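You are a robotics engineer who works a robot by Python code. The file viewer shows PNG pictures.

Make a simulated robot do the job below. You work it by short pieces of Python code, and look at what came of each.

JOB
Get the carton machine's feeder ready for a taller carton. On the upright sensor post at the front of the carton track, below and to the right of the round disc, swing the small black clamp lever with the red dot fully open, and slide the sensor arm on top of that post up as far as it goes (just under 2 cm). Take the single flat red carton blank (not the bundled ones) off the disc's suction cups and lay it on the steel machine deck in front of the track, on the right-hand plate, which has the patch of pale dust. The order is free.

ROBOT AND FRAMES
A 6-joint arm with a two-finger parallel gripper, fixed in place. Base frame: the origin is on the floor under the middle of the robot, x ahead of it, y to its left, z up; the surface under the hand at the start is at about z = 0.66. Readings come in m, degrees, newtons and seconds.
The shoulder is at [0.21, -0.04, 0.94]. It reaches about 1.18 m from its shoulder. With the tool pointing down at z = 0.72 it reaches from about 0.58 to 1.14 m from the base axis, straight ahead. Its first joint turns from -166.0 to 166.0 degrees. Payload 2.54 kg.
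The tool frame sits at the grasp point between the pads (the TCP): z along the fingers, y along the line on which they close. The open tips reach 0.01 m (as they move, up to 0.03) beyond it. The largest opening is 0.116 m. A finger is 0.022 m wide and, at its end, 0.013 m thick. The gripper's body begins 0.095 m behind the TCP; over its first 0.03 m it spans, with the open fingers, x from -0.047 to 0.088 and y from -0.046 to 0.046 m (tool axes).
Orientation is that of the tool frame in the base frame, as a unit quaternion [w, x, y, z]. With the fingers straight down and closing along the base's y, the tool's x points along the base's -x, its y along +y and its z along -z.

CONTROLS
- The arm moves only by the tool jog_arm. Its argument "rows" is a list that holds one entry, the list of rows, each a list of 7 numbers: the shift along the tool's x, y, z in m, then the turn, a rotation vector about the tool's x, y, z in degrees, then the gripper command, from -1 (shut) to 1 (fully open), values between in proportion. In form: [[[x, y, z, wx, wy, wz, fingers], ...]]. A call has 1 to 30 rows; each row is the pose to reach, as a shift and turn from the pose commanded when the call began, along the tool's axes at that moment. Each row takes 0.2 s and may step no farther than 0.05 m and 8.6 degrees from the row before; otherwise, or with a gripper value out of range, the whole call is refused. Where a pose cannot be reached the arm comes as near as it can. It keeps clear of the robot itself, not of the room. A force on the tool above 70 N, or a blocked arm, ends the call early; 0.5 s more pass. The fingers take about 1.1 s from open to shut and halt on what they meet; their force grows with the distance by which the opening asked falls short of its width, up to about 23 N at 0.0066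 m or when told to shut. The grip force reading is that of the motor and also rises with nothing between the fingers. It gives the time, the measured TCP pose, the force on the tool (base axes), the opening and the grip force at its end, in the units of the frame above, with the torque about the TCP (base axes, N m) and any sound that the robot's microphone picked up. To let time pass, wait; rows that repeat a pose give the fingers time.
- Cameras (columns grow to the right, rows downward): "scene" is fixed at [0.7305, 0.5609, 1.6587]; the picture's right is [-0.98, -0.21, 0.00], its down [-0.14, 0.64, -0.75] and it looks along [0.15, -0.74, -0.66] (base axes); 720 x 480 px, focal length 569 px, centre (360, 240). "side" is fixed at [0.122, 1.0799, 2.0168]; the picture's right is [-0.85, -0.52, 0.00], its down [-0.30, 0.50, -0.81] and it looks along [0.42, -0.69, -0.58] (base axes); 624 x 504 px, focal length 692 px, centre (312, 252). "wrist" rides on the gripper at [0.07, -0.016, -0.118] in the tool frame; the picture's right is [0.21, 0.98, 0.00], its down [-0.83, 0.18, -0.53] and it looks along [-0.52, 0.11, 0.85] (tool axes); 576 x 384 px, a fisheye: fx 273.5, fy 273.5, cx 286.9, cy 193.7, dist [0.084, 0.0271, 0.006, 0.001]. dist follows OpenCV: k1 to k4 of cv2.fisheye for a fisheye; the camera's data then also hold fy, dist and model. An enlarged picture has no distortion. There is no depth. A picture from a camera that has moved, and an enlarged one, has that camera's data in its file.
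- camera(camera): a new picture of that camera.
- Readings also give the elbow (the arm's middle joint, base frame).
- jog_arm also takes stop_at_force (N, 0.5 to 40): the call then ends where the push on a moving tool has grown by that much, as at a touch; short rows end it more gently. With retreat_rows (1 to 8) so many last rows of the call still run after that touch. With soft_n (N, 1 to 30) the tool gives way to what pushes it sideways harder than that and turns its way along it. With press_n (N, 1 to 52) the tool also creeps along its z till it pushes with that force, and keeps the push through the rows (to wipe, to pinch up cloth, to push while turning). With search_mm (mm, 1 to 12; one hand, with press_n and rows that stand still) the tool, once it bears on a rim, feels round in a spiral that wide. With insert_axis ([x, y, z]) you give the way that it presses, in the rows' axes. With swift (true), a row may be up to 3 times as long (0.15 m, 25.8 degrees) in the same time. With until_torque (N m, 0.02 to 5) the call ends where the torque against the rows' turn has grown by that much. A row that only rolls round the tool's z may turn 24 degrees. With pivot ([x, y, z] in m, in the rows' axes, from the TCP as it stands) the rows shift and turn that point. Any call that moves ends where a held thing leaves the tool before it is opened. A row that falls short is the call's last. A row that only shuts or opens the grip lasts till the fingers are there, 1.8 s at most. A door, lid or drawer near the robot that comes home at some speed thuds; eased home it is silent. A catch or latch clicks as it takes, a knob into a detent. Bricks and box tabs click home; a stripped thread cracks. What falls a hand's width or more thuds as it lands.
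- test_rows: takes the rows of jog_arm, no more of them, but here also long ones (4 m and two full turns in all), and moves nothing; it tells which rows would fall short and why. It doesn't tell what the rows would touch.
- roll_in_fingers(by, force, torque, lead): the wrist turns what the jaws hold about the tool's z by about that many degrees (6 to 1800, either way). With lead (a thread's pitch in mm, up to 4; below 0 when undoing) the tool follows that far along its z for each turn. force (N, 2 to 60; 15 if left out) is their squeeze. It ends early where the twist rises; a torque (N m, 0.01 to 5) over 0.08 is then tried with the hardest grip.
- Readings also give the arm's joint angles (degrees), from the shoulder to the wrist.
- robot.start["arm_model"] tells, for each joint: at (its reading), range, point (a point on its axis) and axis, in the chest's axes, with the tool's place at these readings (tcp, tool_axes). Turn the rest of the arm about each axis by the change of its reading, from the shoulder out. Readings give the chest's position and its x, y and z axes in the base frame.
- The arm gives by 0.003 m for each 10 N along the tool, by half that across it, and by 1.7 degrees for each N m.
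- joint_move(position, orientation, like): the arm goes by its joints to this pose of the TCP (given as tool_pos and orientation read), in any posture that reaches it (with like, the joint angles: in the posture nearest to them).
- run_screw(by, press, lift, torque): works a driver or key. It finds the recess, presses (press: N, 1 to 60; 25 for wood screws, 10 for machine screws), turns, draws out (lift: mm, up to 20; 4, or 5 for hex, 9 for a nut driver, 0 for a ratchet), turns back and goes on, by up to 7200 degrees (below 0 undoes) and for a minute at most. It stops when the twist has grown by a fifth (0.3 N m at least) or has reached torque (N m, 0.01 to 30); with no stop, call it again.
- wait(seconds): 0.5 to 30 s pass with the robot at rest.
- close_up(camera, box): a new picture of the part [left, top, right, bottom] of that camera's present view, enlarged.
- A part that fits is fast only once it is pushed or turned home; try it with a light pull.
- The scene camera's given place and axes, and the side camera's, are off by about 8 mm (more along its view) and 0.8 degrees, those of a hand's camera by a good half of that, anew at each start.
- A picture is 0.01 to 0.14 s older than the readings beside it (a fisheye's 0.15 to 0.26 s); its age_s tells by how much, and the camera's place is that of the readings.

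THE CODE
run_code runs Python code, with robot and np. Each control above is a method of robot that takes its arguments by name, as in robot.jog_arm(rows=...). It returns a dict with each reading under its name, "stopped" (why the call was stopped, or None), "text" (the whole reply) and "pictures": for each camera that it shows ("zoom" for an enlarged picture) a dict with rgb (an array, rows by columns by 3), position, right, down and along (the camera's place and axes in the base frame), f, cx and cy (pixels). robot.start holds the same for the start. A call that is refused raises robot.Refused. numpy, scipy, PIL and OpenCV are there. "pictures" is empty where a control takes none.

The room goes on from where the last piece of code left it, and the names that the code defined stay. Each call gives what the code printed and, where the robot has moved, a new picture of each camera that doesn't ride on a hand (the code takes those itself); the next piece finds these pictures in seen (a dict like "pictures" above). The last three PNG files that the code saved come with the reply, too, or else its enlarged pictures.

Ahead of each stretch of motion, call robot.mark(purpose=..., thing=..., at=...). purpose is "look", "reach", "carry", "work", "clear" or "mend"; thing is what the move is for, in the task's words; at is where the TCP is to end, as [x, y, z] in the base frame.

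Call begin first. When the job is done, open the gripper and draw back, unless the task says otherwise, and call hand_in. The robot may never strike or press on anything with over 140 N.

Request:
begin()

```text
The code runs in /workdir/runs/start0.
time_s: 0.0
tool_pos: [0.8502, -0.0606, 1.1748]
orientation: [0.0, 0.0, 1.0, 0.0]
ft_force: [0.3, -0.5, 0.3]
wrist_torque: [-0.04, 0.02, 0.02]
gripper_width: 0.116
finger_force: 0.0
joint angles: [1.8, 19.6, 0.0, 81.2, 0.0, 90.0, -1.8]
elbow: [0.3578, -0.0448, 1.3599]
chest position: [0.2109, -0.0008, 0.9386]
chest axes: [[1.0, 0.0, -0.0009], [0.0, 1.0, 0.0003], [0.0009, -0.0003, 1.0]]
at 0 s; pictures: scene, side
```

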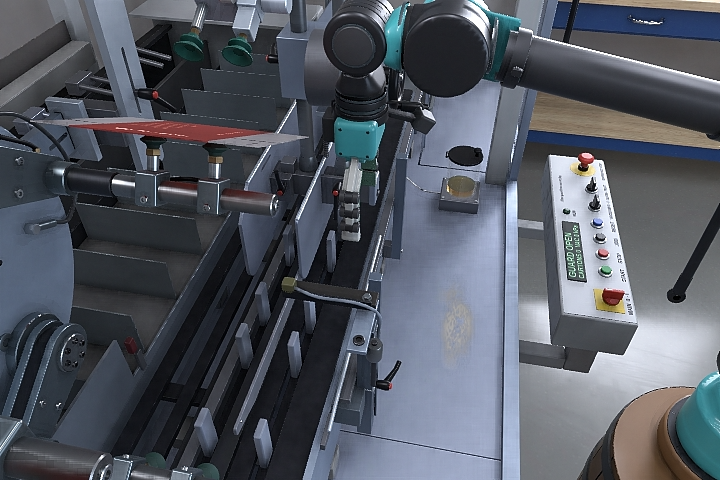

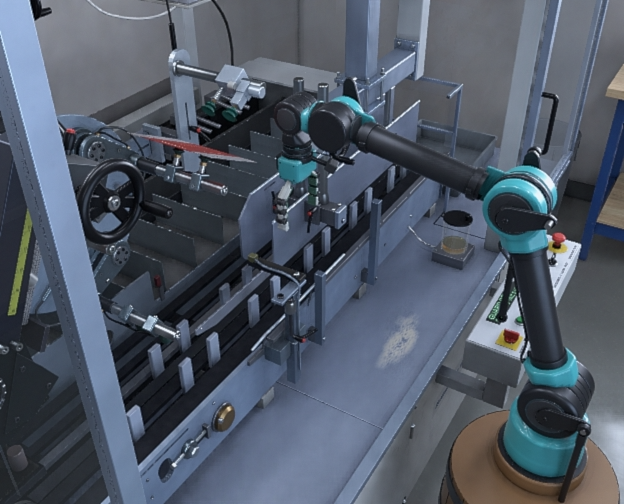

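```python
print(robot.start.keys())
print(robot.start['arm_model'])
for k,v in robot.start['pictures'].items():
    print(k,{a:b for a,b in v.items() if a!='rgb'})
from PIL import Image
def save(p,n): Image.fromarray(np.asarray(p['rgb']).astype('uint8')).save(n)
Z={}
def cu(cam,box,name):
    r=robot.close_up(camera=cam,box=box); p=r['pictures']['zoom']; Z[name]=p; save(p,name+'.png'); print(name,p['rgb'].shape,{a:b for a,b in p.items() if a!='rgb'}); return p
cu('scene',[270,260,450,440],'s_post')
cu('side',[230,240,370,390],'d_post')
r=robot.camera(camera='wrist'); print(r['text']); p=r['pictures']['wrist']; Z['w0']=p; save(p,'w0.png'); print({a:b for a,b in p.items() if a!='rgb'})
```

```text
dict_keys(['stopped', 'text', 'time_s', 'tool_pos', 'orientation', 'ft_force', 'wrist_torque', 'gripper_width', 'finger_force', 'joint angles', 'elbow', 'chest position', 'chest axes', 'pictures', 'arm_model'])
{'at': [1.84, 19.56, 0.0, 81.18, 0.0, 89.99, -1.84], 'range': [[-164.0, 164.0], [-52.0, 84.0], [0.0, 0.0], [28.0, 167.0], [-164.0, 164.0], [-115.0, 115.0], [-172.0, 172.0]], 'point': [[-0.0007, -0.0398, -0.1591], [-0.0009, -0.0397, 0.0009], [0.0437, -0.0411, 0.1268], [0.1477, -0.0444, 0.4205], [0.5376, -0.0569, 0.4814], [0.6375, -0.0601, 0.4815], [0.6376, -0.0601, 0.4165]], 'axis': [[0.0009, -0.0003, -1.0], [0.0, 0.0, 0.0], [0.0, 0.0, 0.0], [0.0, 0.0, 0.0], [0.9995, -0.0321, 0.0009], [0.0321, 0.9995, -0.0003], [0.001, -0.0003, -1.0]], 'slides': [False, False, False, False, False, False, False], 'tcp': [0.6378, -0.0601, 0.2365], 'tool_axes': [[-1.0, 0.0, -0.001], [0.0, 1.0, -0.0003], [0.001, -0.0003, -1.0]]}
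scene {'position': array([0.7305, 0.5609, 1.6587]), 'right': array([-0.9786, -0.2057,  0.    ]), 'down': array([-0.1352,  0.6431, -0.7538]), 'along': array([ 0.155 , -0.7377, -0.6571]), 'f': 568.6, 'cx': 360.0, 'cy': 240.0, 'age_s': 0.078}
wrist {'position': array([ 0.7794, -0.0766,  1.2902]), 'right': array([-2.141e-01,  9.768e-01,  5.000e-04]), 'down': array([0.8256, 0.1807, 0.5346]), 'along': array([ 0.5222,  0.1148, -0.8451]), 'f': 273.5, 'cx': 286.9, 'cy': 193.7, 'fy': 273.5, 'dist': array([0.084 , 0.0271, 0.006 , 0.001 ]), 'model': 'fisheye', 'age_s': 0.237}
side {'position': array([0.122 , 1.0799, 2.0168]), 'right': array([-0.8545, -0.5194,  0.    ]), 'down': array([-0.3025,  0.4976, -0.8129]), 'along': array([ 0.4223, -0.6947, -0.5824]), 'f': 692.4, 'cx': 312.0, 'cy': 252.0, 'age_s': 0.094}
s_post (480, 720, 3) {'position': array([0.7305, 0.5609, 1.6587]), 'right': array([-0.9786, -0.2057,  0.    ]), 'down': array([-0.1352,  0.6431, -0.7538]), 'along': array([ 0.155 , -0.7377, -0.6571]), 'f': 1516.3, 'cx': 360.0, 'cy': -53.3, 'age_s': 0.078}
d_post (504, 624, 3) {'position': array([0.122 , 1.0799, 2.0168]), 'right': array([-0.8545, -0.5194,  0.    ]), 'down': array([-0.3025,  0.4976, -0.8129]), 'along': array([ 0.4223, -0.6947, -0.5824]), 'f': 2326.3, 'cx': 352.3, 'cy': 40.3, 'age_s': 0.094}
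taken
{'position': array([ 0.7794, -0.0766,  1.2902]), 'right': array([-2.141e-01,  9.768e-01,  5.000e-04]), 'down': array([0.8256, 0.1807, 0.5346]), 'along': array([ 0.5222,  0.1148, -0.8451]), 'f': 273.5, 'cx': 286.9, 'cy': 193.7, 'fy': 273.5, 'dist': array([0.084 , 0.0271, 0.006 , 0.001 ]), 'model': 'fisheye', 'age_s': 0.237}
at 0 s; pictures: s_post.png, d_post.png, w0.png
```

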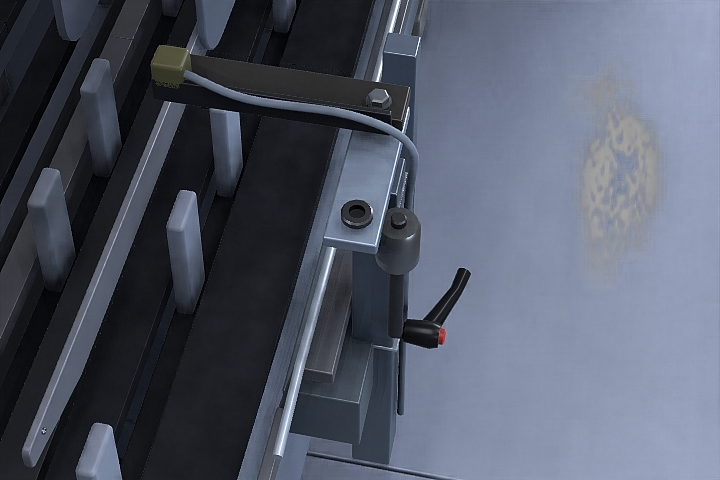

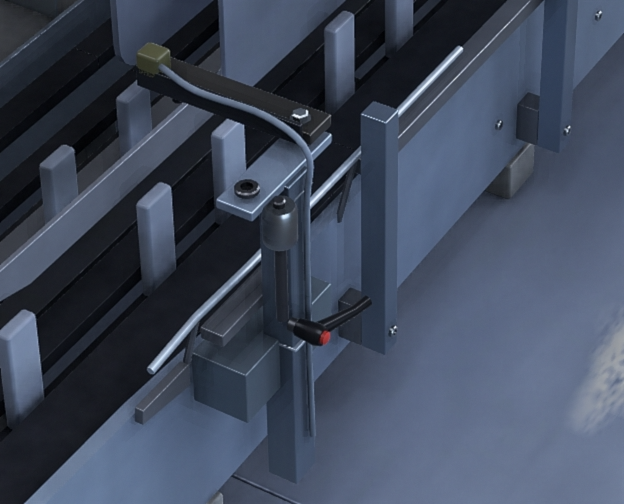

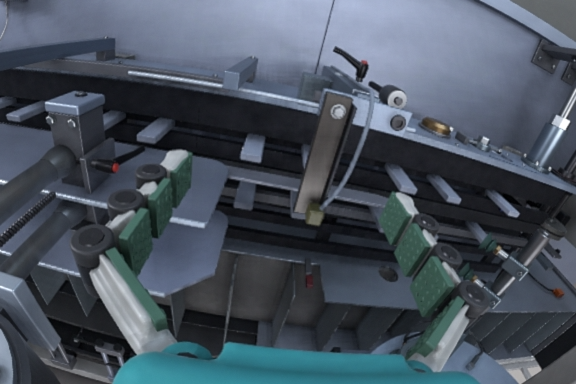

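```python
cu('scene',[350,345,425,405],'s_lev')
cu('side',[275,305,335,365],'d_lev')
cu('wrist',[290,30,430,140],'w_lev')
```

```text
s_lev (480, 720, 3) {'position': array([0.7305, 0.5609, 1.6587]), 'right': array([-0.9786, -0.2057,  0.    ]), 'down': array([-0.1352,  0.6431, -0.7538]), 'along': array([ 0.155 , -0.7377, -0.6571]), 'f': 4548.8, 'cx': 140.0, 'cy': -840.0, 'age_s': 0.078}
d_lev (504, 624, 3) {'position': array([0.122 , 1.0799, 2.0168]), 'right': array([-0.8545, -0.5194,  0.    ]), 'down': array([-0.3025,  0.4976, -0.8129]), 'along': array([ 0.4223, -0.6947, -0.5824]), 'f': 5815.9, 'cx': 370.8, 'cy': -445.2, 'age_s': 0.094}
w_lev (576, 576, 3) {'position': array([ 0.7794, -0.0766,  1.2902]), 'right': array([-2.141e-01,  9.768e-01,  5.000e-04]), 'down': array([0.8256, 0.1807, 0.5346]), 'along': array([ 0.5222,  0.1148, -0.8451]), 'f': 954.3, 'cx': -11.3, 'cy': 718.4, 'age_s': 0.237}
at 0 s; pictures: s_lev.png, d_lev.png, w_lev.png
```

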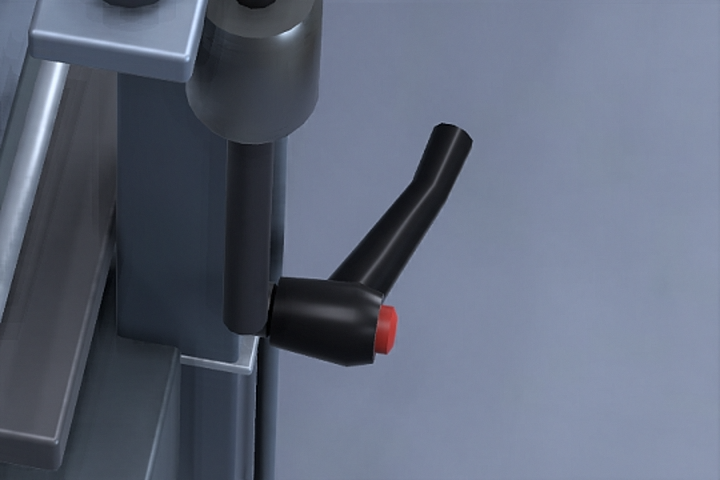

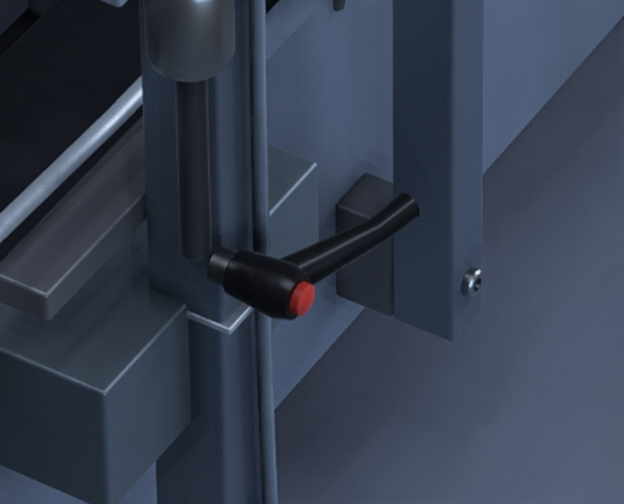

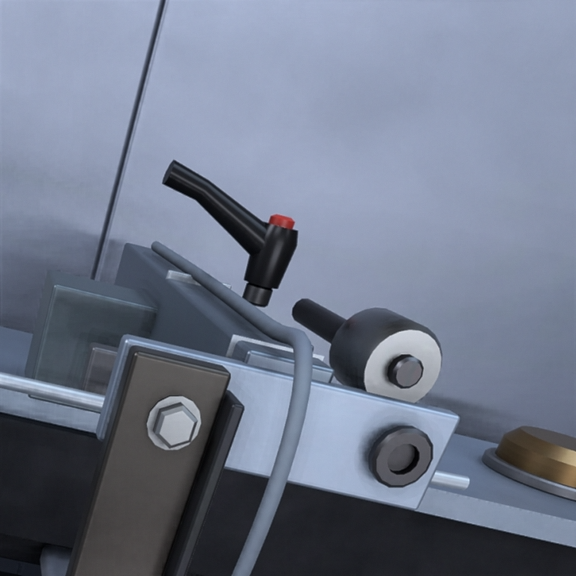

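```python
cu('scene',[40,80,340,280],'s_bl')
cu('side',[120,110,280,230],'d_bl')
cu('wrist',[270,60,430,240],'w_arm')
```

```text
s_bl (480, 720, 3) {'position': array([0.7305, 0.5609, 1.6587]), 'right': array([-0.9786, -0.2057,  0.    ]), 'down': array([-0.1352,  0.6431, -0.7538]), 'along': array([ 0.155 , -0.7377, -0.6571]), 'f': 1364.6, 'cx': 768.0, 'cy': 384.0, 'age_s': 0.078}
d_bl (504, 624, 3) {'position': array([0.122 , 1.0799, 2.0168]), 'right': array([-0.8545, -0.5194,  0.    ]), 'down': array([-0.3025,  0.4976, -0.8129]), 'along': array([ 0.4223, -0.6947, -0.5824]), 'f': 2700.2, 'cx': 748.8, 'cy': 571.8, 'age_s': 0.094}
w_arm (576, 576, 3) {'position': array([ 0.7794, -0.0766,  1.2902]), 'right': array([-2.141e-01,  9.768e-01,  5.000e-04]), 'down': array([0.8256, 0.1807, 0.5346]), 'along': array([ 0.5222,  0.1148, -0.8451]), 'f': 778.6, 'cx': 81.2, 'cy': 433.5, 'age_s': 0.237}
at 0 s; pictures: s_bl.png, d_bl.png, w_arm.png
```

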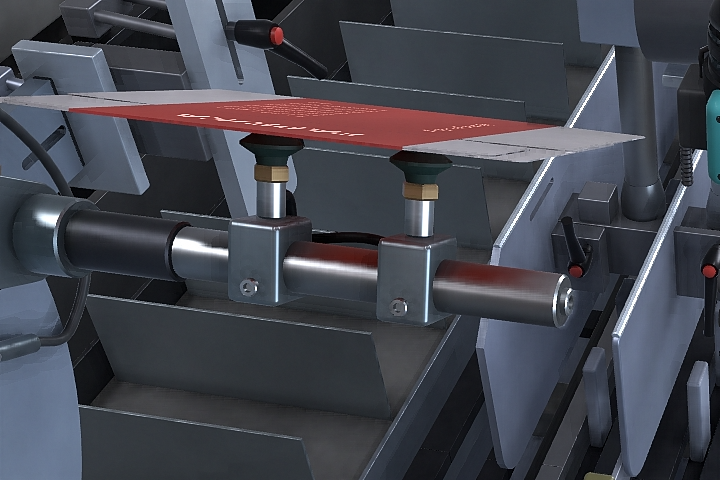

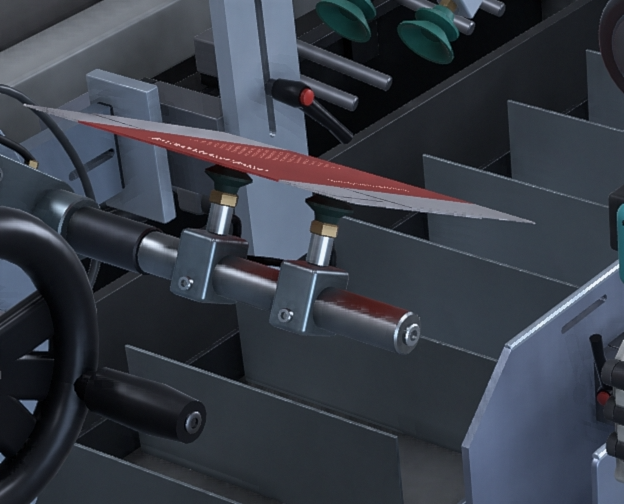

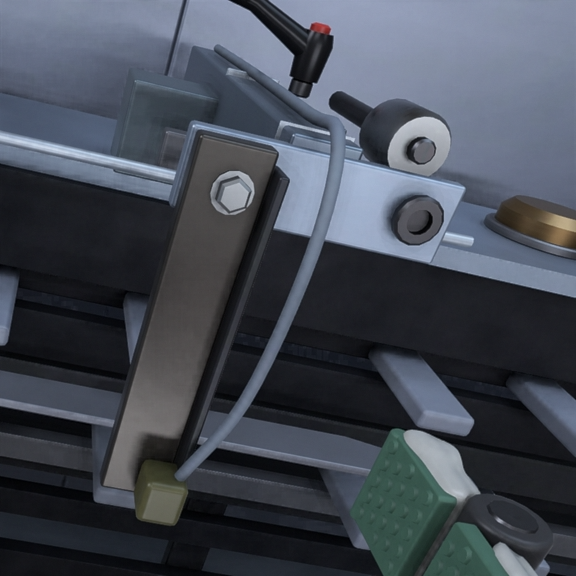

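```python
import cv2
from scipy.spatial.transform import Rotation as Rot
np.set_printoptions(precision=4,suppress=True)
for k in ('scene','side'): Z[k]=robot.start['pictures'][k]
def ray(p,u,v):
    if isinstance(p,str): p=Z[p]
    if p.get('model')=='fisheye':
        K=np.array([[p['f'],0,p['cx']],[0,p['fy'],p['cy']],[0,0,1.]])
        x,y=cv2.fisheye.undistortPoints(np.array([[[u,v]]],float),K,np.array(p['dist'],float))[0,0]
    else:
        x=(u-p['cx'])/p['f']; y=(v-p['cy'])/p['f']
    d=x*np.array(p['right'])+y*np.array(p['down'])+np.array(p['along'])
    return np.array(p['position'],float),d/np.linalg.norm(d)
def proj(p,X):
    if isinstance(p,str): p=Z[p]
    d=np.array(X,float)-p['position']; c=np.array([d@p['right'],d@p['down'],d@p['along']])
    if p.get('model')=='fisheye':
        r=np.hypot(c[0],c[1]); th=np.arctan2(r,c[2]); k=p['dist']
        td=th*(1+k[0]*th**2+k[1]*th**4+k[2]*th**6+k[3]*th**8)
        return np.array([p['cx']+p['f']*td*c[0]/r,p['cy']+p['fy']*td*c[1]/r])
    return np.array([p['cx']+p['f']*c[0]/c[2],p['cy']+p['f']*c[1]/c[2]])
def tri(*obs):
    A=np.zeros((3,3));b=np.zeros(3);R=[ray(*o) for o in obs]
    for o,d in R:
        M=np.eye(3)-np.outer(d,d);A+=M;b+=M@o
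    X=np.linalg.solve(A,b)
    return X,np.array([np.linalg.norm(np.cross(X-o,d)) for o,d in R])
def onz(p,u,v,z):
    o,d=ray(p,u,v); return o+d*(z-o[2])/d[2]
F={
'reddot':[('s_lev',392,330),('d_lev',304,299),('w_lev',282,219)],
'levtip':[('s_lev',456,132),('d_lev',412,204),('w_lev',170,172)],
'bolt':[('s_post',379,95),('d_post',301,114),('w_lev',176,426)],
'ring':[('s_post',356,211),('d_post',247,187),('w_lev',404,458)],
'knobtop':[('s_post',398,217),('d_post',280,201),('w_lev',407,372)],
'sensor':[('s_post',171,55),('d_post',153,51),('w_arm',160,505)],
'platec1':[('s_post',324,237),('d_post',217,200),('w_lev',419,509)],
'platec2':[('s_post',377,246),('d_post',250,213),('w_lev',459,416)],
}
for k,o in F.items():
    print(k,*tri(*o),'| 2cam',*tri(*o[:2]),'| s+w',*tri(o[0],o[2]))
```

```text
reddot [0.7856 0.0357 0.8786] [0.0096 0.0101 0.0054] | 2cam [0.7951 0.0051 0.8419] [0.0039 0.0039] | s+w [0.7889 0.0364 0.894 ] [0.0009 0.0009]
levtip [ 0.7796 -0.0121  0.8814] [0.0105 0.011  0.0061] | 2cam [ 0.7897 -0.0478  0.8417] [0.0042 0.0042] | s+w [ 0.7834 -0.0096  0.8992] [0.001 0.001]
bolt [ 0.8363 -0.0148  1.0272] [0.0088 0.0099 0.0042] | 2cam [ 0.8489 -0.0493  0.9939] [0.0045 0.0045] | s+w [ 0.8383 -0.0138  1.0381] [0.0021 0.0021]
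ring [0.8344 0.057  1.0121] [0.0086 0.0099 0.0041] | 2cam [0.8471 0.0254 0.9774] [0.0038 0.0038] | s+w [0.8367 0.0564 1.0219] [0.002 0.002]
knobtop [0.8124 0.0504 1.0044] [0.0088 0.0101 0.0045] | 2cam [0.824  0.0187 0.9698] [0.0038 0.0038] | s+w [0.8153 0.05   1.0149] [0.0018 0.0018]
sensor [ 0.9559 -0.0075  1.0422] [0.0081 0.0098 0.0033] | 2cam [ 0.9769 -0.0463  1.004 ] [0.0047 0.0047] | s+w [ 0.9566 -0.0074  1.0501] [0.0027 0.0027]
platec1 [0.8491 0.072  1.0051] [0.0083 0.0099 0.0043] | 2cam [0.8623 0.0412 0.9699] [0.0036 0.0036] | s+w [0.8512 0.0712 1.0146] [0.0017 0.0017]
platec2 [0.821  0.0715 1.0044] [0.0078 0.0088 0.0038] | 2cam [0.831  0.0457 0.9752] [0.004 0.004] | s+w [0.823  0.0704 1.0137] [0.0014 0.0014]
at 0 s; pictures: none, as the robot has not moved
```

```python
cu('scene',[290,110,430,250],'s_hand')
cu('side',[245,150,345,240],'d_hand')
cu('scene',[380,120,560,260],'s_deck')
```

```text
s_hand (480, 720, 3) {'position': array([0.7305, 0.5609, 1.6587]), 'right': array([-0.9786, -0.2057,  0.    ]), 'down': array([-0.1352,  0.6431, -0.7538]), 'along': array([ 0.155 , -0.7377, -0.6571]), 'f': 1949.5, 'cx': 360.0, 'cy': 445.7, 'age_s': 0.078}
d_hand (504, 624, 3) {'position': array([0.122 , 1.0799, 2.0168]), 'right': array([-0.8545, -0.5194,  0.    ]), 'down': array([-0.3025,  0.4976, -0.8129]), 'along': array([ 0.4223, -0.6947, -0.5824]), 'f': 3877.2, 'cx': 407.2, 'cy': 571.2, 'age_s': 0.094}
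s_deck (480, 720, 3) {'position': array([0.7305, 0.5609, 1.6587]), 'right': array([-0.9786, -0.2057,  0.    ]), 'down': array([-0.1352,  0.6431, -0.7538]), 'along': array([ 0.155 , -0.7377, -0.6571]), 'f': 1949.5, 'cx': -17.1, 'cy': 411.4, 'age_s': 0.078}
at 0 s; pictures: s_hand.png, d_hand.png, s_deck.png
```

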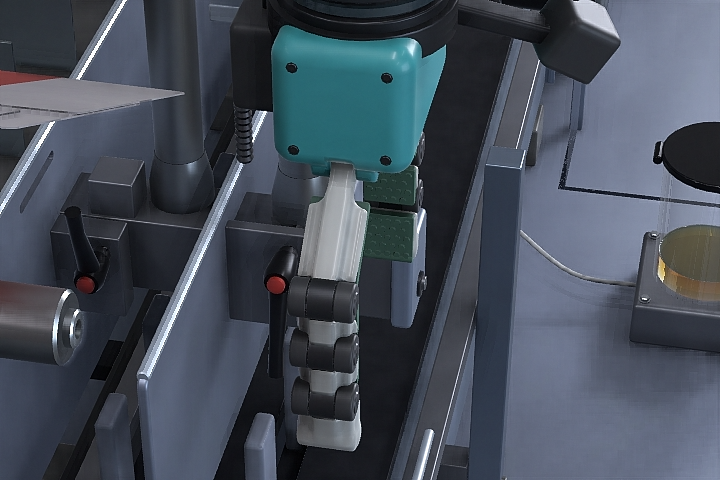

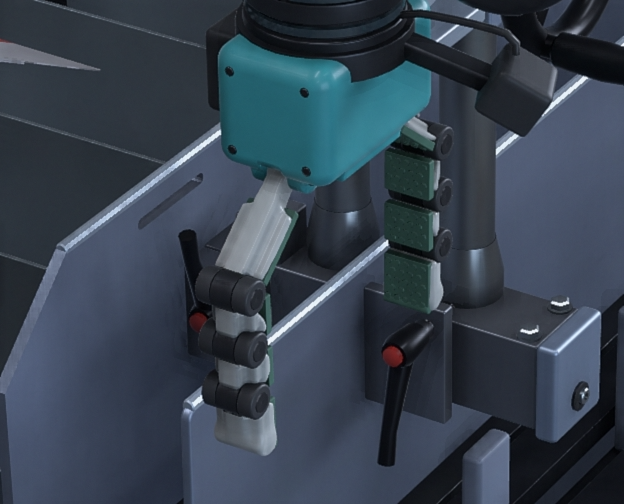

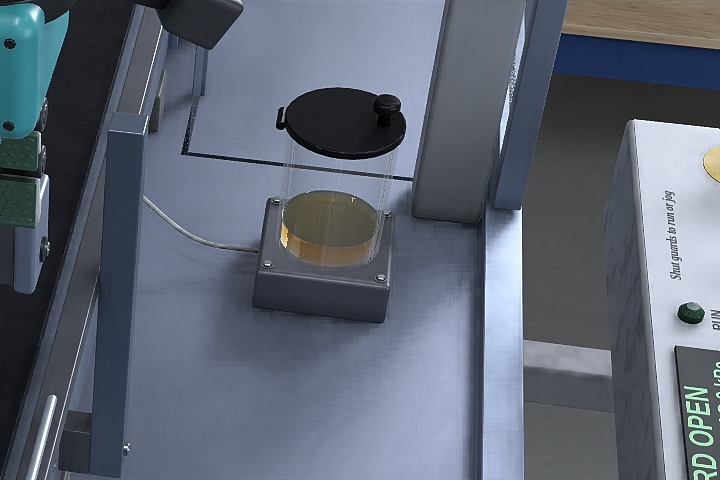

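```python
cu('scene',[200,105,320,175],'s_bl1')
cu('scene',[30,95,160,165],'s_bl2')
cu('side',[260,190,520,480],'d_deck')
```

```text
s_bl1 (480, 720, 3) {'position': array([0.7305, 0.5609, 1.6587]), 'right': array([-0.9786, -0.2057,  0.    ]), 'down': array([-0.1352,  0.6431, -0.7538]), 'along': array([ 0.155 , -0.7377, -0.6571]), 'f': 3411.6, 'cx': 960.0, 'cy': 840.0, 'age_s': 0.078}
s_bl2 (480, 720, 3) {'position': array([0.7305, 0.5609, 1.6587]), 'right': array([-0.9786, -0.2057,  0.    ]), 'down': array([-0.1352,  0.6431, -0.7538]), 'along': array([ 0.155 , -0.7377, -0.6571]), 'f': 3149.2, 'cx': 1827.7, 'cy': 849.2, 'age_s': 0.078}
d_deck (504, 624, 3) {'position': array([0.122 , 1.0799, 2.0168]), 'right': array([-0.8545, -0.5194,  0.    ]), 'down': array([-0.3025,  0.4976, -0.8129]), 'along': array([ 0.4223, -0.6947, -0.5824]), 'f': 1203.3, 'cx': 176.4, 'cy': 107.8, 'age_s': 0.094}
at 0 s; pictures: s_bl1.png, s_bl2.png, d_deck.png
```

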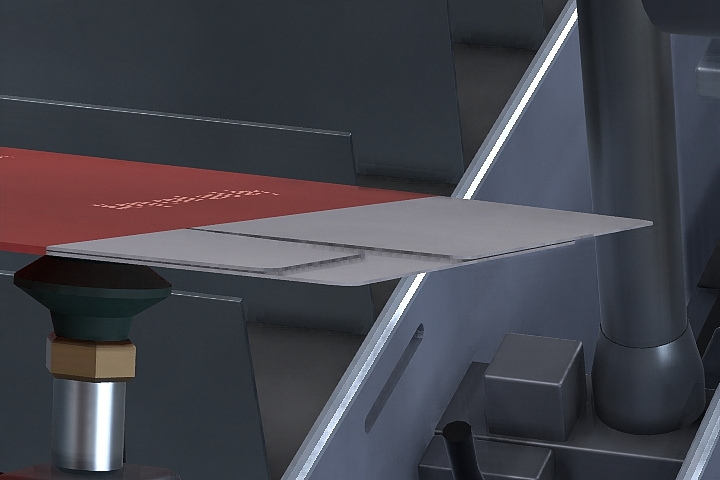

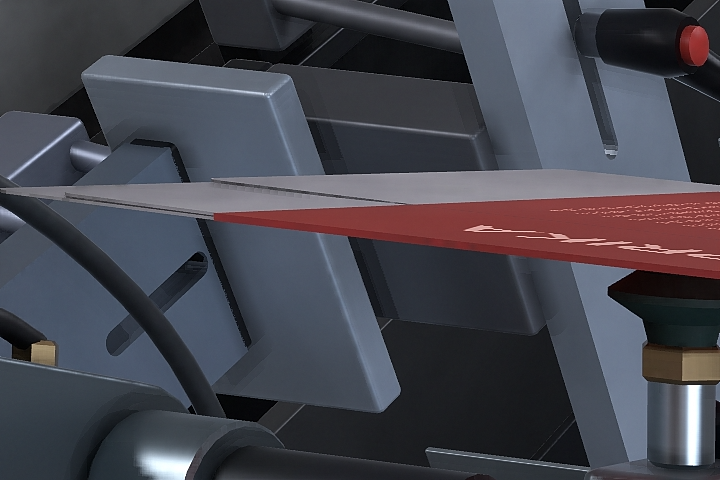

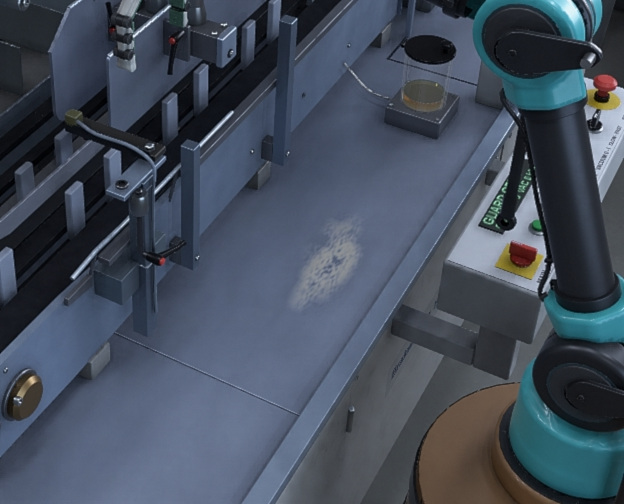

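```python
cu('wrist',[20,50,200,230],'w_left')
cu('wrist',[140,20,300,180],'w_mid')
cu('wrist',[400,90,576,300],'w_right')
```

```text
w_left (576, 576, 3) {'position': array([ 0.7794, -0.0766,  1.2902]), 'right': array([-0.2141,  0.9768,  0.0005]), 'down': array([0.8256, 0.1807, 0.5346]), 'along': array([ 0.5222,  0.1148, -0.8451]), 'f': 563.0, 'cx': 760.2, 'cy': 444.4, 'age_s': 0.237}
w_mid (576, 576, 3) {'position': array([ 0.7794, -0.0766,  1.2902]), 'right': array([-0.2141,  0.9768,  0.0005]), 'down': array([0.8256, 0.1807, 0.5346]), 'along': array([ 0.5222,  0.1148, -0.8451]), 'f': 812.4, 'cx': 527.0, 'cy': 616.5, 'age_s': 0.237}
w_right (576, 576, 3) {'position': array([ 0.7794, -0.0766,  1.2902]), 'right': array([-0.2141,  0.9768,  0.0005]), 'down': array([0.8256, 0.1807, 0.5346]), 'along': array([ 0.5222,  0.1148, -0.8451]), 'f': 536.3, 'cx': -224.7, 'cy': 284.0, 'age_s': 0.237}
at 0 s; pictures: w_left.png, w_mid.png, w_right.png
```

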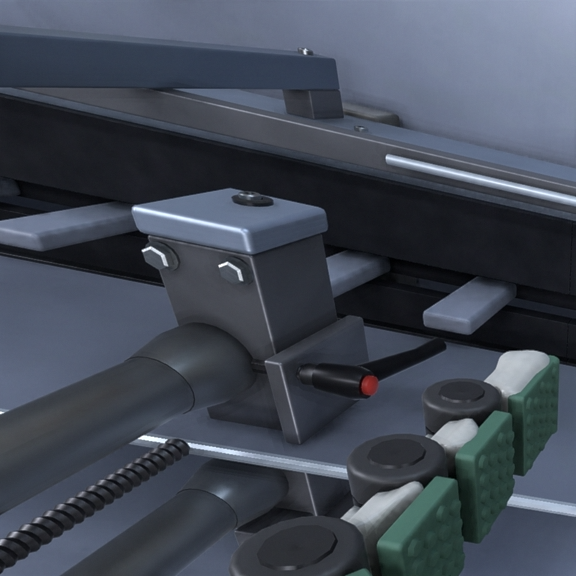

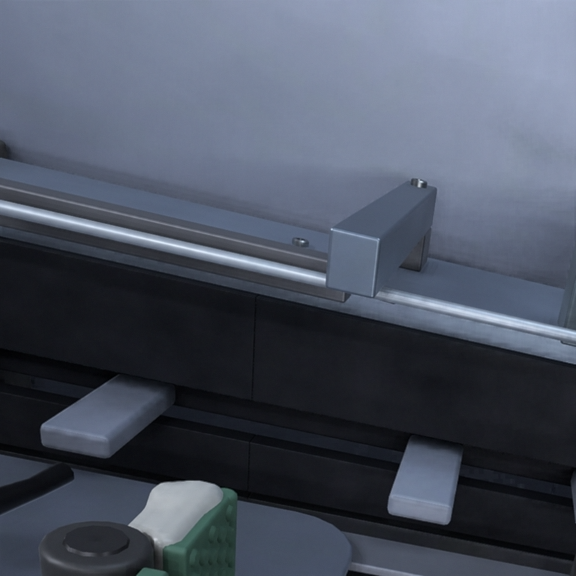

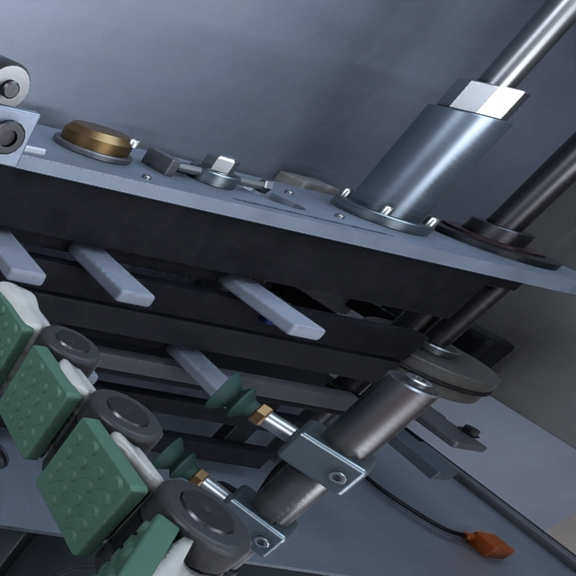

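```python
from scipy.optimize import least_squares
F.update({
'red2':[('s_hand',275,284),('d_hand',392,356),('w_left',370,385)],
'lev2tip':[('s_hand',276,374),('d_hand',387,463),('w_left',443,346)],
'red3':[('s_hand',86,284),('d_hand',198,321)],
'blockscrew':[('s_hand',424,283),('d_hand',582,395),('w_left',252,197)],
'rodend':[('s_deck',53,397),('d_post',460,49),('w_left',387,159)],
'p2screw':[('d_post',394,331),('w_mid',419,182)],
'p3screw':[('s_deck',128,449),('d_post',568,131),('w_left',306,50)],
'p2top':[('s_post',403,44),('d_post',379,111),('w_mid',353,263)],
'jarknob':[('s_deck',387,103),('d_deck',438,45)],
'estop':[('scene',586,158),('side',559,237)],
'shaftend':[('s_bl',569,302),('d_bl',413,333)],
'bltip':[('s_bl1',653,222),('d_bl',536,222)],
'red4':[('s_bl',276,36),('d_bl',306,97)],
'sc1':[('s_bl',249,289),('d_bl',185,284)],
'sc2':[('s_bl',399,307),('d_bl',286,316)],
'hs1':[('s_hand',291,67),('d_hand',229,71)],
'hs2':[('s_hand',387,77),('d_hand',305,92)],
'hs3':[('s_hand',293,149),('d_hand',231,149)],
'hs4':[('s_hand',385,160),('d_hand',305,171)],
'fintip':[('s_hand',413,262),('d_hand',428,312),('w_left',558,357)],
'blred_a':[('s_bl1',47,247),('d_bl',277,181)],
'blred_b':[('s_bl1',440,197),('d_bl',470,203)],
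'blred_c':[('s_bl2',214,213),('d_bl',78,120)],
})
def camof(n): return 'scene' if n[0]=='s' and n!='side' else ('side' if n[0]=='d' or n=='side' else 'wrist')
CORR={c:np.zeros(6) for c in ('scene','side','wrist')}
def toolR(q): return Rot.from_quat([q[1],q[2],q[3],q[0]]).as_matrix()
def fix(n,C=None):
    C=C or CORR
    p=dict(Z[n]); c=C[camof(n)]
    B=np.array([p['right'],p['down'],p['along']],float).T
    B2=B@Rot.from_rotvec(np.radians(c[3:])).as_matrix()
    p['position']=np.array(p['position'])+B@c[:3]; p['right'],p['down'],p['along']=B2.T
    return p
def T(*obs,C=None): return tri(*[(fix(n,C),u,v) for n,u,v in obs])
names=list(F)
def solve(extra,F,x0=None):
    names=list(F)
    X0=np.array([T(*F[k])[0] for k in names])
    def res(x):
        C={'scene':x[:6],'side':x[6:12],'wrist':x[12:18]}; P=dict(zip(names,x[18:].reshape(-1,3)))
        r=[]
        for c,s in (('scene',1),('side',1),('wrist',.55)):
            r+=list(C[c][:3]/(s*np.array([.006,.006,.012])))+list(C[c][3:]/(s*.6))
        cache={}
        for k in names:
            for n,u,v in F[k]:
                if n not in cache: cache[n]=fix(n,C)
                p=cache[n]; sig=max(1.0,p['f']/1200) if camof(n)!='wrist' else 1.8
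                r+=list((proj(p,P[k])-[u,v])/sig)
        r+=extra(P,C)
        return np.array(r)
    s=least_squares(res,np.r_[CORR['scene'],CORR['side'],CORR['wrist'],X0.ravel()],loss='soft_l1',x_scale=np.r_[([.01]*3+[1]*3)*3,[.01]*X0.size])
    x=s.x
    return {'scene':x[:6],'side':x[6:12],'wrist':x[12:18]},dict(zip(names,x[18:].reshape(-1,3))),s
def extra(P,C):
    r=list((P['fintip']-[0.8502-0.011,-0.1186,1.1648])/.002)
    r+=[((P['hs1'][0]+P['hs2'][0]+P['hs3'][0]+P['hs4'][0])/4-0.8502)/.001]
    r+=[(P['hs1'][2]-P['hs2'][2])/.0005,(P['hs3'][2]-P['hs4'][2])/.0005,(P['hs1'][1]-P['hs3'][1])/.001]
    return r
C1,P,s=solve(extra,F)
print(C1,s.cost)
for k in F: print(k,P[k],[np.round(proj(fix(n,C1),P[k])-[u,v],1) for n,u,v in F[k]])
```

```text
{'scene': array([ 0.0038, -0.0048, -0.0103, -0.4508,  0.386 ,  0.1278]), 'side': array([-0.0002,  0.0027,  0.0051,  0.5151, -0.0193,  0.2097]), 'wrist': array([-0.0018, -0.0019, -0.0096,  0.3066, -0.0165, -0.03  ])} 9.95466903636369
reddot [0.7798 0.0364 0.8875] [array([-1.9, -0.9]), array([1.5, 1.7]), array([ 0.3, -0.3])]
levtip [ 0.7739 -0.0111  0.8912] [array([-1. ,  0.4]), array([-3.2, -1.3]), array([-0.1, -0.9])]
bolt [ 0.8308 -0.015   1.0349] [array([0.1, 0.2]), array([-0.4, -0.6]), array([-0.1, -0. ])]
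ring [0.8289 0.0571 1.0196] [array([0.9, 0.3]), array([-0.1, -0.4]), array([-0.2,  0.8])]
knobtop [0.807  0.0506 1.0122] [array([0.7, 0.2]), array([-0.7, -0.5]), array([-0.2,  0.3])]
sensor [ 0.9508 -0.0086  1.049 ] [array([-0.3,  0.1]), array([ 0.7, -0.6]), array([ 0.1, -0.2])]
platec1 [0.8439 0.0721 1.0125] [array([0. , 0.1]), array([-0.3, -0.3]), array([-0. , -0.1])]
platec2 [0.8153 0.0714 1.0116] [array([-0.5, -0.2]), array([2.4, 0.9]), array([0.2, 0.1])]
red2 [ 0.9338 -0.2412  1.0472] [array([0.3, 0.4]), array([0.1, 0.2]), array([-0.3,  0.6])]
lev2tip [ 0.9323 -0.2311  0.9939] [array([0.3, 0.3]), array([-2.7, -1. ]), array([-0.3, -0.4])]
red3 [ 1.0351 -0.2286  1.0413] [array([ 0., -0.]), array([-0.,  0.])]
blockscrew [ 0.8636 -0.3007  1.0156] [array([-0.2, -0.5]), array([0.8, 0.7]), array([ 0.3, -0.1])]
rodend [ 0.8566 -0.2973  0.9093] [array([-0. ,  0.1]), array([ 0.2, -0.3]), array([0., 0.])]
p2screw [ 0.8239 -0.1357  0.7403] [array([-0.5, -0. ]), array([-0.1, -0.3])]
p3screw [ 0.8243 -0.4473  0.7386] [array([ 0.5, -0.3]), array([-0.1,  0.5]), array([-0. ,  0.6])]
p2top [ 0.8373 -0.1348  0.9568] [array([-0.3, -0.3]), array([0.6, 0.6]), array([ 0.2, -0.1])]
jarknob [ 0.6747 -0.7339  0.8633] [array([-0.1,  1.4]), array([ 0.2, -2.3])]
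estop [ 0.3896 -0.8052  0.8338] [array([ 0. , -0.5]), array([-0.1,  0.6])]
shaftend [0.8968 0.1382 1.3148] [array([ 0.1, -0.3]), array([-0.7,  1.5])]
bltip [0.8912 0.034  1.3333] [array([ 0. , -0.5]), array([-0.2,  1. ])]
red4 [ 1.1391 -0.0748  1.3036] [array([0., 0.]), array([ 0. , -0.2])]
sc1 [1.0322 0.1576 1.3149] [array([-0.,  0.]), array([ 0., -0.])]
sc2 [0.9657 0.1552 1.314 ] [array([-0. ,  0.1]), array([ 0.2, -0.4])]
hs1 [ 0.8673 -0.0152  1.3172] [array([ 0.1, -0. ]), array([-0.2,  0.3])]
hs2 [ 0.8333 -0.0156  1.3172] [array([ 0.1, -0.2]), array([-0.4,  0.6])]
hs3 [ 0.8673 -0.0152  1.2836] [array([-0.,  0.]), array([ 0.3, -0. ])]
hs4 [ 0.8335 -0.015   1.2836] [array([ 0.1, -0.1]), array([-0.2,  0.2])]
fintip [ 0.8397 -0.1177  1.1645] [array([-0.3, -0.6]), array([0.8, 1.3]), array([ 0. , -0.2])]
blred_a [0.9315 0.1878 1.4156] [array([-0.1,  0.6]), array([ 0.4, -1.5])]
blred_b [0.9307 0.0391 1.3368] [array([ 0. , -0.3]), array([-0.1,  0.5])]
blred_c [1.0585 0.1895 1.4168] [array([-0. ,  0.1]), array([ 0.1, -0.2])]
at 0 s; pictures: none, as the robot has not moved
```

```python
CORR=C1
def OZ(n,u,v,z): return onz(fix(n),u,v,z)
print('seam end',*T(('scene',503,457),('d_deck',298,413)))
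print('jar base corner',*T(('s_deck',385,322),('d_deck',437,139)))
print('jar base corner2',*T(('s_deck',252,306),('d_deck',384,120)))
print('dust',*T(('s_post',622,168),('d_deck',334,264)))
print('post bottom',*T(('s_post',390,464),('d_post',297,484)))
print('arm c1',*T(('s_post',409,87),('d_post',331,115),('w_lev',134,349)))
print('arm c2',*T(('s_post',406,113),('d_post',310,133),('w_lev',230,369)))
print('arm c3',*T(('s_post',391,119),('w_lev',243,403)))
print('plate c3',*T(('d_post',332,134),('w_lev',122,336)))
print('hub base',*T(('s_lev',274,310),('d_lev',226,268),('w_lev',260,286)))
print('handle bend',*T(('s_lev',432,186),('d_lev',384,224),('w_lev',205,193)))
print('rod bottom',*T(('s_lev',245,327),('d_lev',196,252),('w_lev',302,309)))
print('cable end',*T(('s_post',401,413),('d_post',313,437),('w_lev',155,245)))
print('panel corners',*T(('scene',563,315),('d_deck',447,262)),*T(('scene',638,326),('d_deck',537,296)))
def Rz_x(z,x):
    z=np.array(z,float);z/=np.linalg.norm(z);x=np.array(x,float);x=x-z*(x@z);x/=np.linalg.norm(x)
    return np.c_[x,np.cross(z,x),z]
cur_p=np.array(robot.start['tool_pos']);cur_R=toolR(robot.start['orientation'])
def row(p,R,g,p0=None,R0=None):
    p0=cur_p if p0 is None else p0; R0=cur_R if R0 is None else R0
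    return [float(a) for a in (*(R0.T@(np.array(p)-p0)),*np.degrees(Rot.from_matrix(R0.T@R).as_rotvec()),g)]
for pitch in (0,15,30):
    a=np.radians(pitch); z=[np.cos(a),0,-np.sin(a)]
    R=Rz_x(z,[0,1,0])
    rows=[row([0.72,-0.02,1.1],Rz_x([0.5,0,-1],[-1,0.5,-0.5]),0),row([0.72,0.003,0.9],R,0),row([0.765,0.003,0.89],R,0)]
    print(pitch,robot.test_rows(rows=[rows])['text'])
```

```text
seam end [0.5709 0.01   0.682 ] [0.0036 0.0036]
jar base corner [ 0.648  -0.724   0.6639] [0.0003 0.0003]
jar base corner2 [ 0.7569 -0.7265  0.6638] [0.0024 0.0024]
dust [ 0.6711 -0.322   0.6536] [0.0002 0.0002]
post bottom [0.8107 0.0316 0.7211] [0. 0.]
arm c1 [ 0.8157 -0.0308  1.0287] [0.0005 0.0003 0.0006]
arm c2 [ 0.8144 -0.0047  1.0324] [0.0019 0.0023 0.0006]
arm c3 [0.8211 0.0009 1.0343] [0.0002 0.0002]
plate c3 [ 0.8155 -0.0319  1.0116] [0.0003 0.0003]
hub base [0.8043 0.037  0.8884] [0.001  0.0016 0.0008]
handle bend [0.7763 0.003  0.8922] [0.0007 0.0021 0.0017]
rod bottom [0.807  0.0511 0.9034] [0.0011 0.001  0.0003]
cable end [0.8069 0.0141 0.7579] [0.0002 0.0002 0.0001]
panel corners [ 0.4721 -0.2645  0.7949] [0.0017 0.0017] [ 0.3336 -0.2524  0.8062] [0.0003 0.0003]
0 would fall short: row 2, 3 (row 2: joint 3 at its end (1 is at the shoulder); short by 0.042 m and 18.0 degrees; no clear posture reaches the last pose from here; it does with the tool turned by [0.0, 30.0, 0.0] degrees about the base axes)
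15 would fall short: row 2, 3 (row 2: joint 3 at its end (1 is at the shoulder); short by 0.015 m and 6.0 degrees; no clear posture reaches the last pose from here; it does with the tool turned by [0.0, 15.0, 0.0] degrees about the base axes)
30 every row is in reach
at 0 s; pictures: scene, side
```

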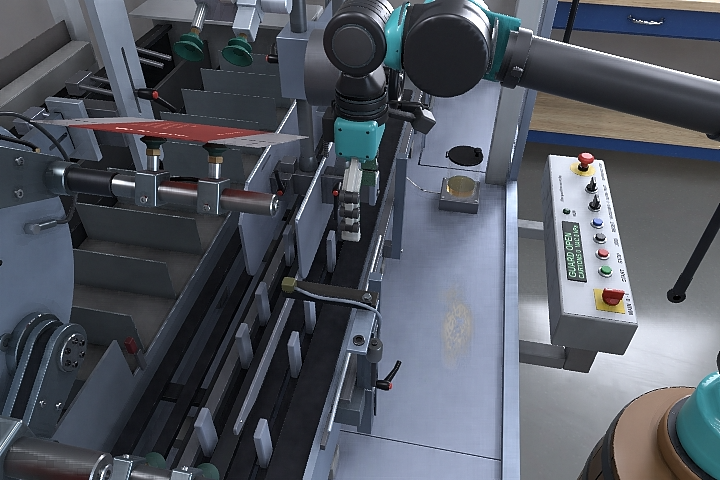

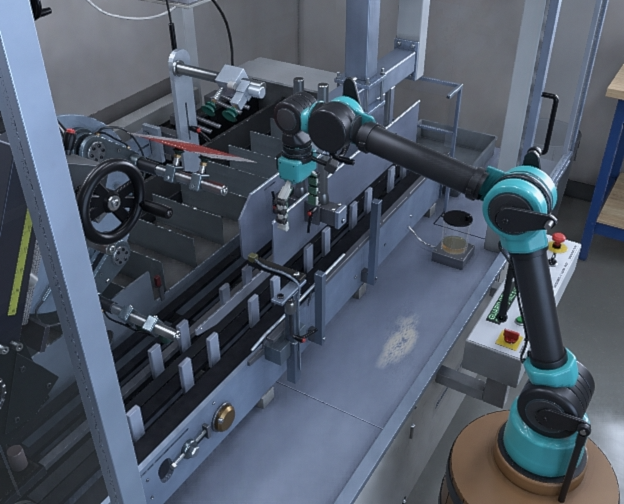

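```python
import time
def curve(n1,pts1,n2,pts2):
    pts2=np.array(pts2,float); t=np.linspace(0,len(pts2)-1,400)
    dense=np.c_[np.interp(t,range(len(pts2)),pts2[:,0]),np.interp(t,range(len(pts2)),pts2[:,1])]
    p1,p2=fix(n1),fix(n2)
    for u,v in pts1:
        best=min((tri((p1,u,v),(p2,a,b)) for a,b in dense),key=lambda r:r[1].sum())
        print((u,v),*best)
curve('w_arm',[(338,165),(320,230),(300,282),(280,330),(258,380),(235,420),(182,475)],'s_post',[(413,160),(408,143),(398,133),(375,122),(350,115),(280,104),(250,98),(230,92),(188,75)])
cu('scene',[275,268,395,348],'s_arm')
cu('side',[240,245,320,310],'d_arm')
cu('wrist',[305,75,385,155],'w_arm2')
```

```text
(338, 165) [0.8138 0.0142 1.0378] [0. 0.]
(320, 230) [0.8334 0.0136 1.0453] [0. 0.]
(300, 282) [0.8515 0.0133 1.0464] [0.0001 0.0001]
(280, 330) [0.8699 0.0129 1.0461] [0.0001 0.0001]
(258, 380) [0.8905 0.0121 1.0458] [0. 0.]
(235, 420) [0.9088 0.0094 1.0453] [0. 0.]
(182, 475) [ 0.9393 -0.002   1.042 ] [0.0002 0.0002]
s_arm (480, 720, 3) {'position': array([0.7305, 0.5609, 1.6587]), 'right': array([-0.9786, -0.2057,  0.    ]), 'down': array([-0.1352,  0.6431, -0.7538]), 'along': array([ 0.155 , -0.7377, -0.6571]), 'f': 3411.6, 'cx': 510.0, 'cy': -168.0, 'age_s': 0.078}
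d_arm (504, 624, 3) {'position': array([0.122 , 1.0799, 2.0168]), 'right': array([-0.8545, -0.5194,  0.    ]), 'down': array([-0.3025,  0.4976, -0.8129]), 'along': array([ 0.4223, -0.6947, -0.5824]), 'f': 5368.5, 'cx': 560.1, 'cy': 54.3, 'age_s': 0.094}
w_arm2 (576, 576, 3) {'position': array([ 0.7794, -0.0766,  1.2902]), 'right': array([-0.2141,  0.9768,  0.0005]), 'down': array([0.8256, 0.1807, 0.5346]), 'along': array([ 0.5222,  0.1148, -0.8451]), 'f': 1758.8, 'cx': -112.6, 'cy': 826.5, 'age_s': 0.237}
at 0 s; pictures: s_arm.png, d_arm.png, w_arm2.png
```

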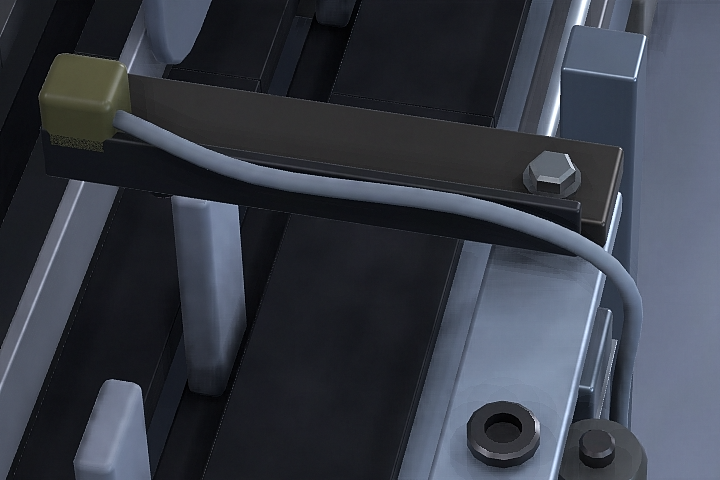

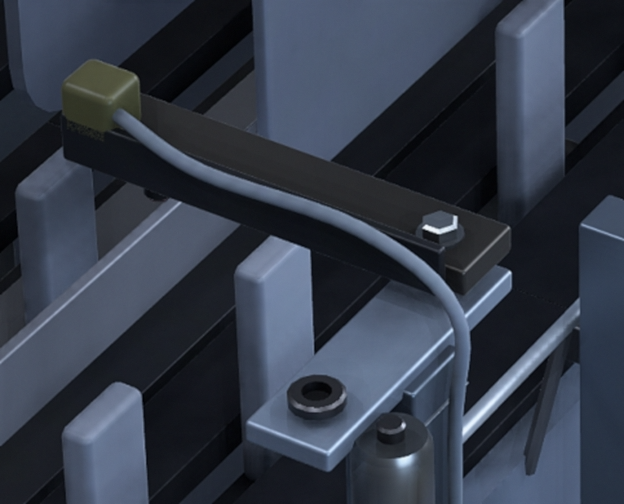

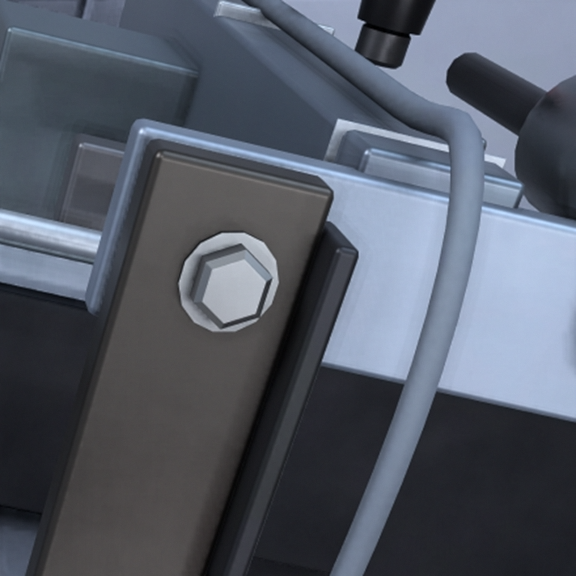

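```python
AM=robot.start['arm_model']
chest=np.array(robot.start['chest position']); CA=np.array(robot.start['chest axes']).T
q0=np.array(AM['at']); PT=np.array(AM['point']); AX=np.array(AM['axis'],float)
AX[1]=AX[5];AX[3]=AX[5];AX[2]=[0,0,1]
AX/=np.linalg.norm(AX,axis=1)[:,None]
RG=np.array(AM['range'])
TCP0=CA.T@(np.array(robot.start['tool_pos'])-chest); R00=CA.T@toolR(robot.start['orientation'])
def FK(q,full=False):
    R=np.eye(3);t=np.zeros(3);pts=[]
    for i in range(7):
        pts.append(chest+CA@(R@PT[i]+t))
        Ri=Rot.from_rotvec(AX[i]*np.radians(q[i]-q0[i])).as_matrix()
        t=t+R@(PT[i]-Ri@PT[i]);R=R@Ri
    p=chest+CA@(R@TCP0+t);Rt=CA@R@R00
    return (p,Rt,np.array(pts)) if full else (p,Rt)
idx=[0,1,3,4,5,6]
def IK(p,R,seed):
    def f(x):
        q=np.zeros(7);q[idx]=x;a,B=FK(q)
        return np.r_[(a-p)*1000,np.degrees(Rot.from_matrix(R.T@B).as_rotvec())*3]
    s=least_squares(f,np.array(seed,float)[idx]);q=np.zeros(7);q[idx]=s.x
    return q
def dirv(pitch,yaw):
    a,b=np.radians([pitch,yaw]);return np.array([np.cos(a)*np.cos(b),np.cos(a)*np.sin(b),-np.sin(a)])
np.set_printoptions(precision=3,suppress=True,linewidth=160)
sA=[0,20,0,140,0,-40,90]
for pitch in (0,15,30):
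  for x in (0.72,0.765):
    R=Rz_x(dirv(pitch,0),[0,1,0]);print(pitch,x,IK([x,0.003,0.89],R,sA))
print('arm',IK([0.80,-0.018,1.02],Rz_x(dirv(0,0),[0,-1,0]),[0,20,0,140,0,-40,-90]))
print('blank',IK([0.895,0.11,1.375],Rz_x(dirv(0,0),[0,-.88,-.47]),[0,20,0,100,0,-40,-90]))
for pitch in (0,10,15,20,25,30):
  for x in (0.72,0.74,0.76):
    R=Rz_x(dirv(pitch,0),[0,0,-1])
    rows=[row([0.76,-0.04,1.1],Rz_x(dirv(40,0),[0,0,-1]),0),row([0.76,-0.04,1.0],R,0),row([x,0.0,0.89],R,0)]
    print(pitch,x,IK([x,0.0,0.89],R,[0,20,0,140,0,-40,0]),robot.test_rows(rows=[rows])['text'])
```

```text
0 0.72 [ -9.599  17.394   0.    164.408   9.723 -81.192  88.498]
0 0.765 [ -8.227  20.288   0.    158.695   8.409 -78.37   88.294]
15 0.72 [ -9.316   4.507   0.    163.911  11.296 -53.03   85.582]
15 0.765 [ -8.018   9.274   0.    158.109   9.865 -51.921  85.967]
30 0.72 [ -8.567  -3.028   0.    159.701  16.741 -26.639  79.26 ]
30 0.765 [ -7.456   2.727   0.    153.966  14.61  -26.49   80.612]
arm [ -3.512   1.582   0.    153.701   4.305 -54.624 -92.494]
blank [ -18.721   -3.72     0.     112.548   67.447  -20.336 -128.005]
0 0.72 [ -8.597  17.55    0.    164.482   8.698 -81.401  -1.311] would fall short: row 3 (row 3: joint 3 at its end (1 is at the shoulder); short by 0.11 m and 0.0 degrees; no clear posture reaches the last pose from here; it does with the tool turned by [0.0, 30.0, 0.0] degrees about the base axes)
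0 0.74 [ -8.002  18.816   0.    161.953   8.126 -80.137  -1.401] would fall short: row 3 (row 3: joint 3 at its end (1 is at the shoulder); short by 0.105 m and 0.0 degrees; no clear posture reaches the last pose from here; it does with the tool turned by [0.0, 21.0, -21.0] degrees about the base axes)
0 0.76 [ -7.484  20.098   0.    159.402   7.631 -78.866  -1.482] would fall short: row 3 (row 3: joint 3 at its end (1 is at the shoulder); short by 0.103 m and 0.0 degrees; no clear posture reaches the last pose from here; it does with the tool turned by [0.0, 21.0, -21.0] degrees about the base axes)
10 0.72 [ -8.487   8.449   0.    164.639   9.428 -62.569  -2.89 ] would fall short: row 3 (row 3: joint 3 at its end (1 is at the shoulder); short by 0.063 m and 0.0 degrees; no clear posture reaches the last pose from here; it does with the tool turned by [0.0, 15.0, 0.0] degrees about the base axes)
10 0.74 [ -7.907  10.356   0.    162.069   8.838 -61.886  -2.809] would fall short: row 3 (row 3: joint 3 at its end (1 is at the shoulder); short by 0.058 m and 0.0 degrees; no clear posture reaches the last pose from here; it does with the tool turned by [0.0, 15.0, 0.0] degrees about the base axes)
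10 0.76 [ -7.401  12.196   0.    159.481   8.332 -61.122  -2.754] would fall short: row 3 (row 3: joint 3 at its end (1 is at the shoulder); short by 0.055 m and 0.0 degrees; no clear posture reaches the last pose from here; it does with the tool turned by [-2.0, 11.0, -10.0] degrees about the base axes)
15 0.72 [ -8.349   4.575   0.    164.041  10.097 -53.163  -3.918] would fall short: row 3 (row 3: joint 3 at its end (1 is at the shoulder); short by 0.04 m and 0.0 degrees; no clear posture reaches the last pose from here; it does with the tool turned by [-3.0, 11.0, -10.0] degrees about the base axes)
15 0.74 [ -7.787   6.753   0.    161.468   9.468 -52.737  -3.739] would fall short: row 3 (row 3: joint 3 at its end (1 is at the shoulder); short by 0.035 m and 0.0 degrees; no clear posture reaches the last pose from here; it does with the tool turned by [-3.0, 11.0, -10.0] degrees about the base axes)
15 0.76 [ -7.295   8.832   0.    158.878   8.933 -52.202  -3.605] would fall short: row 3 (row 3: joint 3 at its end (1 is at the shoulder); short by 0.03 m and 0.0 degrees; no clear posture reaches the last pose from here; it does with the tool turned by [-3.0, 11.0, -10.0] degrees about the base axes)
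20 0.72 [ -8.164   1.331   0.    163.019  11.085 -43.971  -5.217] would fall short: row 3 (row 3: joint 3 at its end (1 is at the shoulder); short by 0.017 m and 0.0 degrees; no clear posture reaches the last pose from here; it does with the tool turned by [-4.0, 11.0, -10.0] degrees about the base axes)
20 0.74 [ -7.625   3.724   0.    160.454  10.39  -43.757  -4.923] would fall short: row 3 (row 3: joint 3 at its end (1 is at the shoulder); short by 0.012 m and 0.0 degrees; no clear posture reaches the last pose from here; it does with the tool turned by [-4.0, 11.0, -10.0] degrees about the base axes)
20 0.76 [ -7.153   5.997   0.    157.869   9.807 -43.412  -4.699] would fall short: row 3 (row 3: joint 3 at its end (1 is at the shoulder); short by 0.007 m and 0.0 degrees; no clear posture reaches the last pose from here; it does with the tool turned by [-4.0, 11.0, -10.0] degrees about the base axes)
25 0.72 [ -7.938  -1.217   0.    161.613  12.575 -35.105  -6.97 ] every row is in reach
25 0.74 [ -7.428   1.331   0.    159.061  11.777 -35.047  -6.533] every row is in reach
25 0.76 [ -6.979   3.748   0.    156.485  11.116 -34.846  -6.199] every row is in reach
30 0.72 [ -7.681  -3.058   0.    159.868  14.967 -26.639  -9.581] every row is in reach
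30 0.74 [ -7.202  -0.412   0.    157.332  14.    -26.679  -8.944] every row is in reach
30 0.76 [ -6.779   2.101   0.    154.768  13.216 -26.574  -8.46 ] every row is in reach
at 0 s; pictures: scene, side
```

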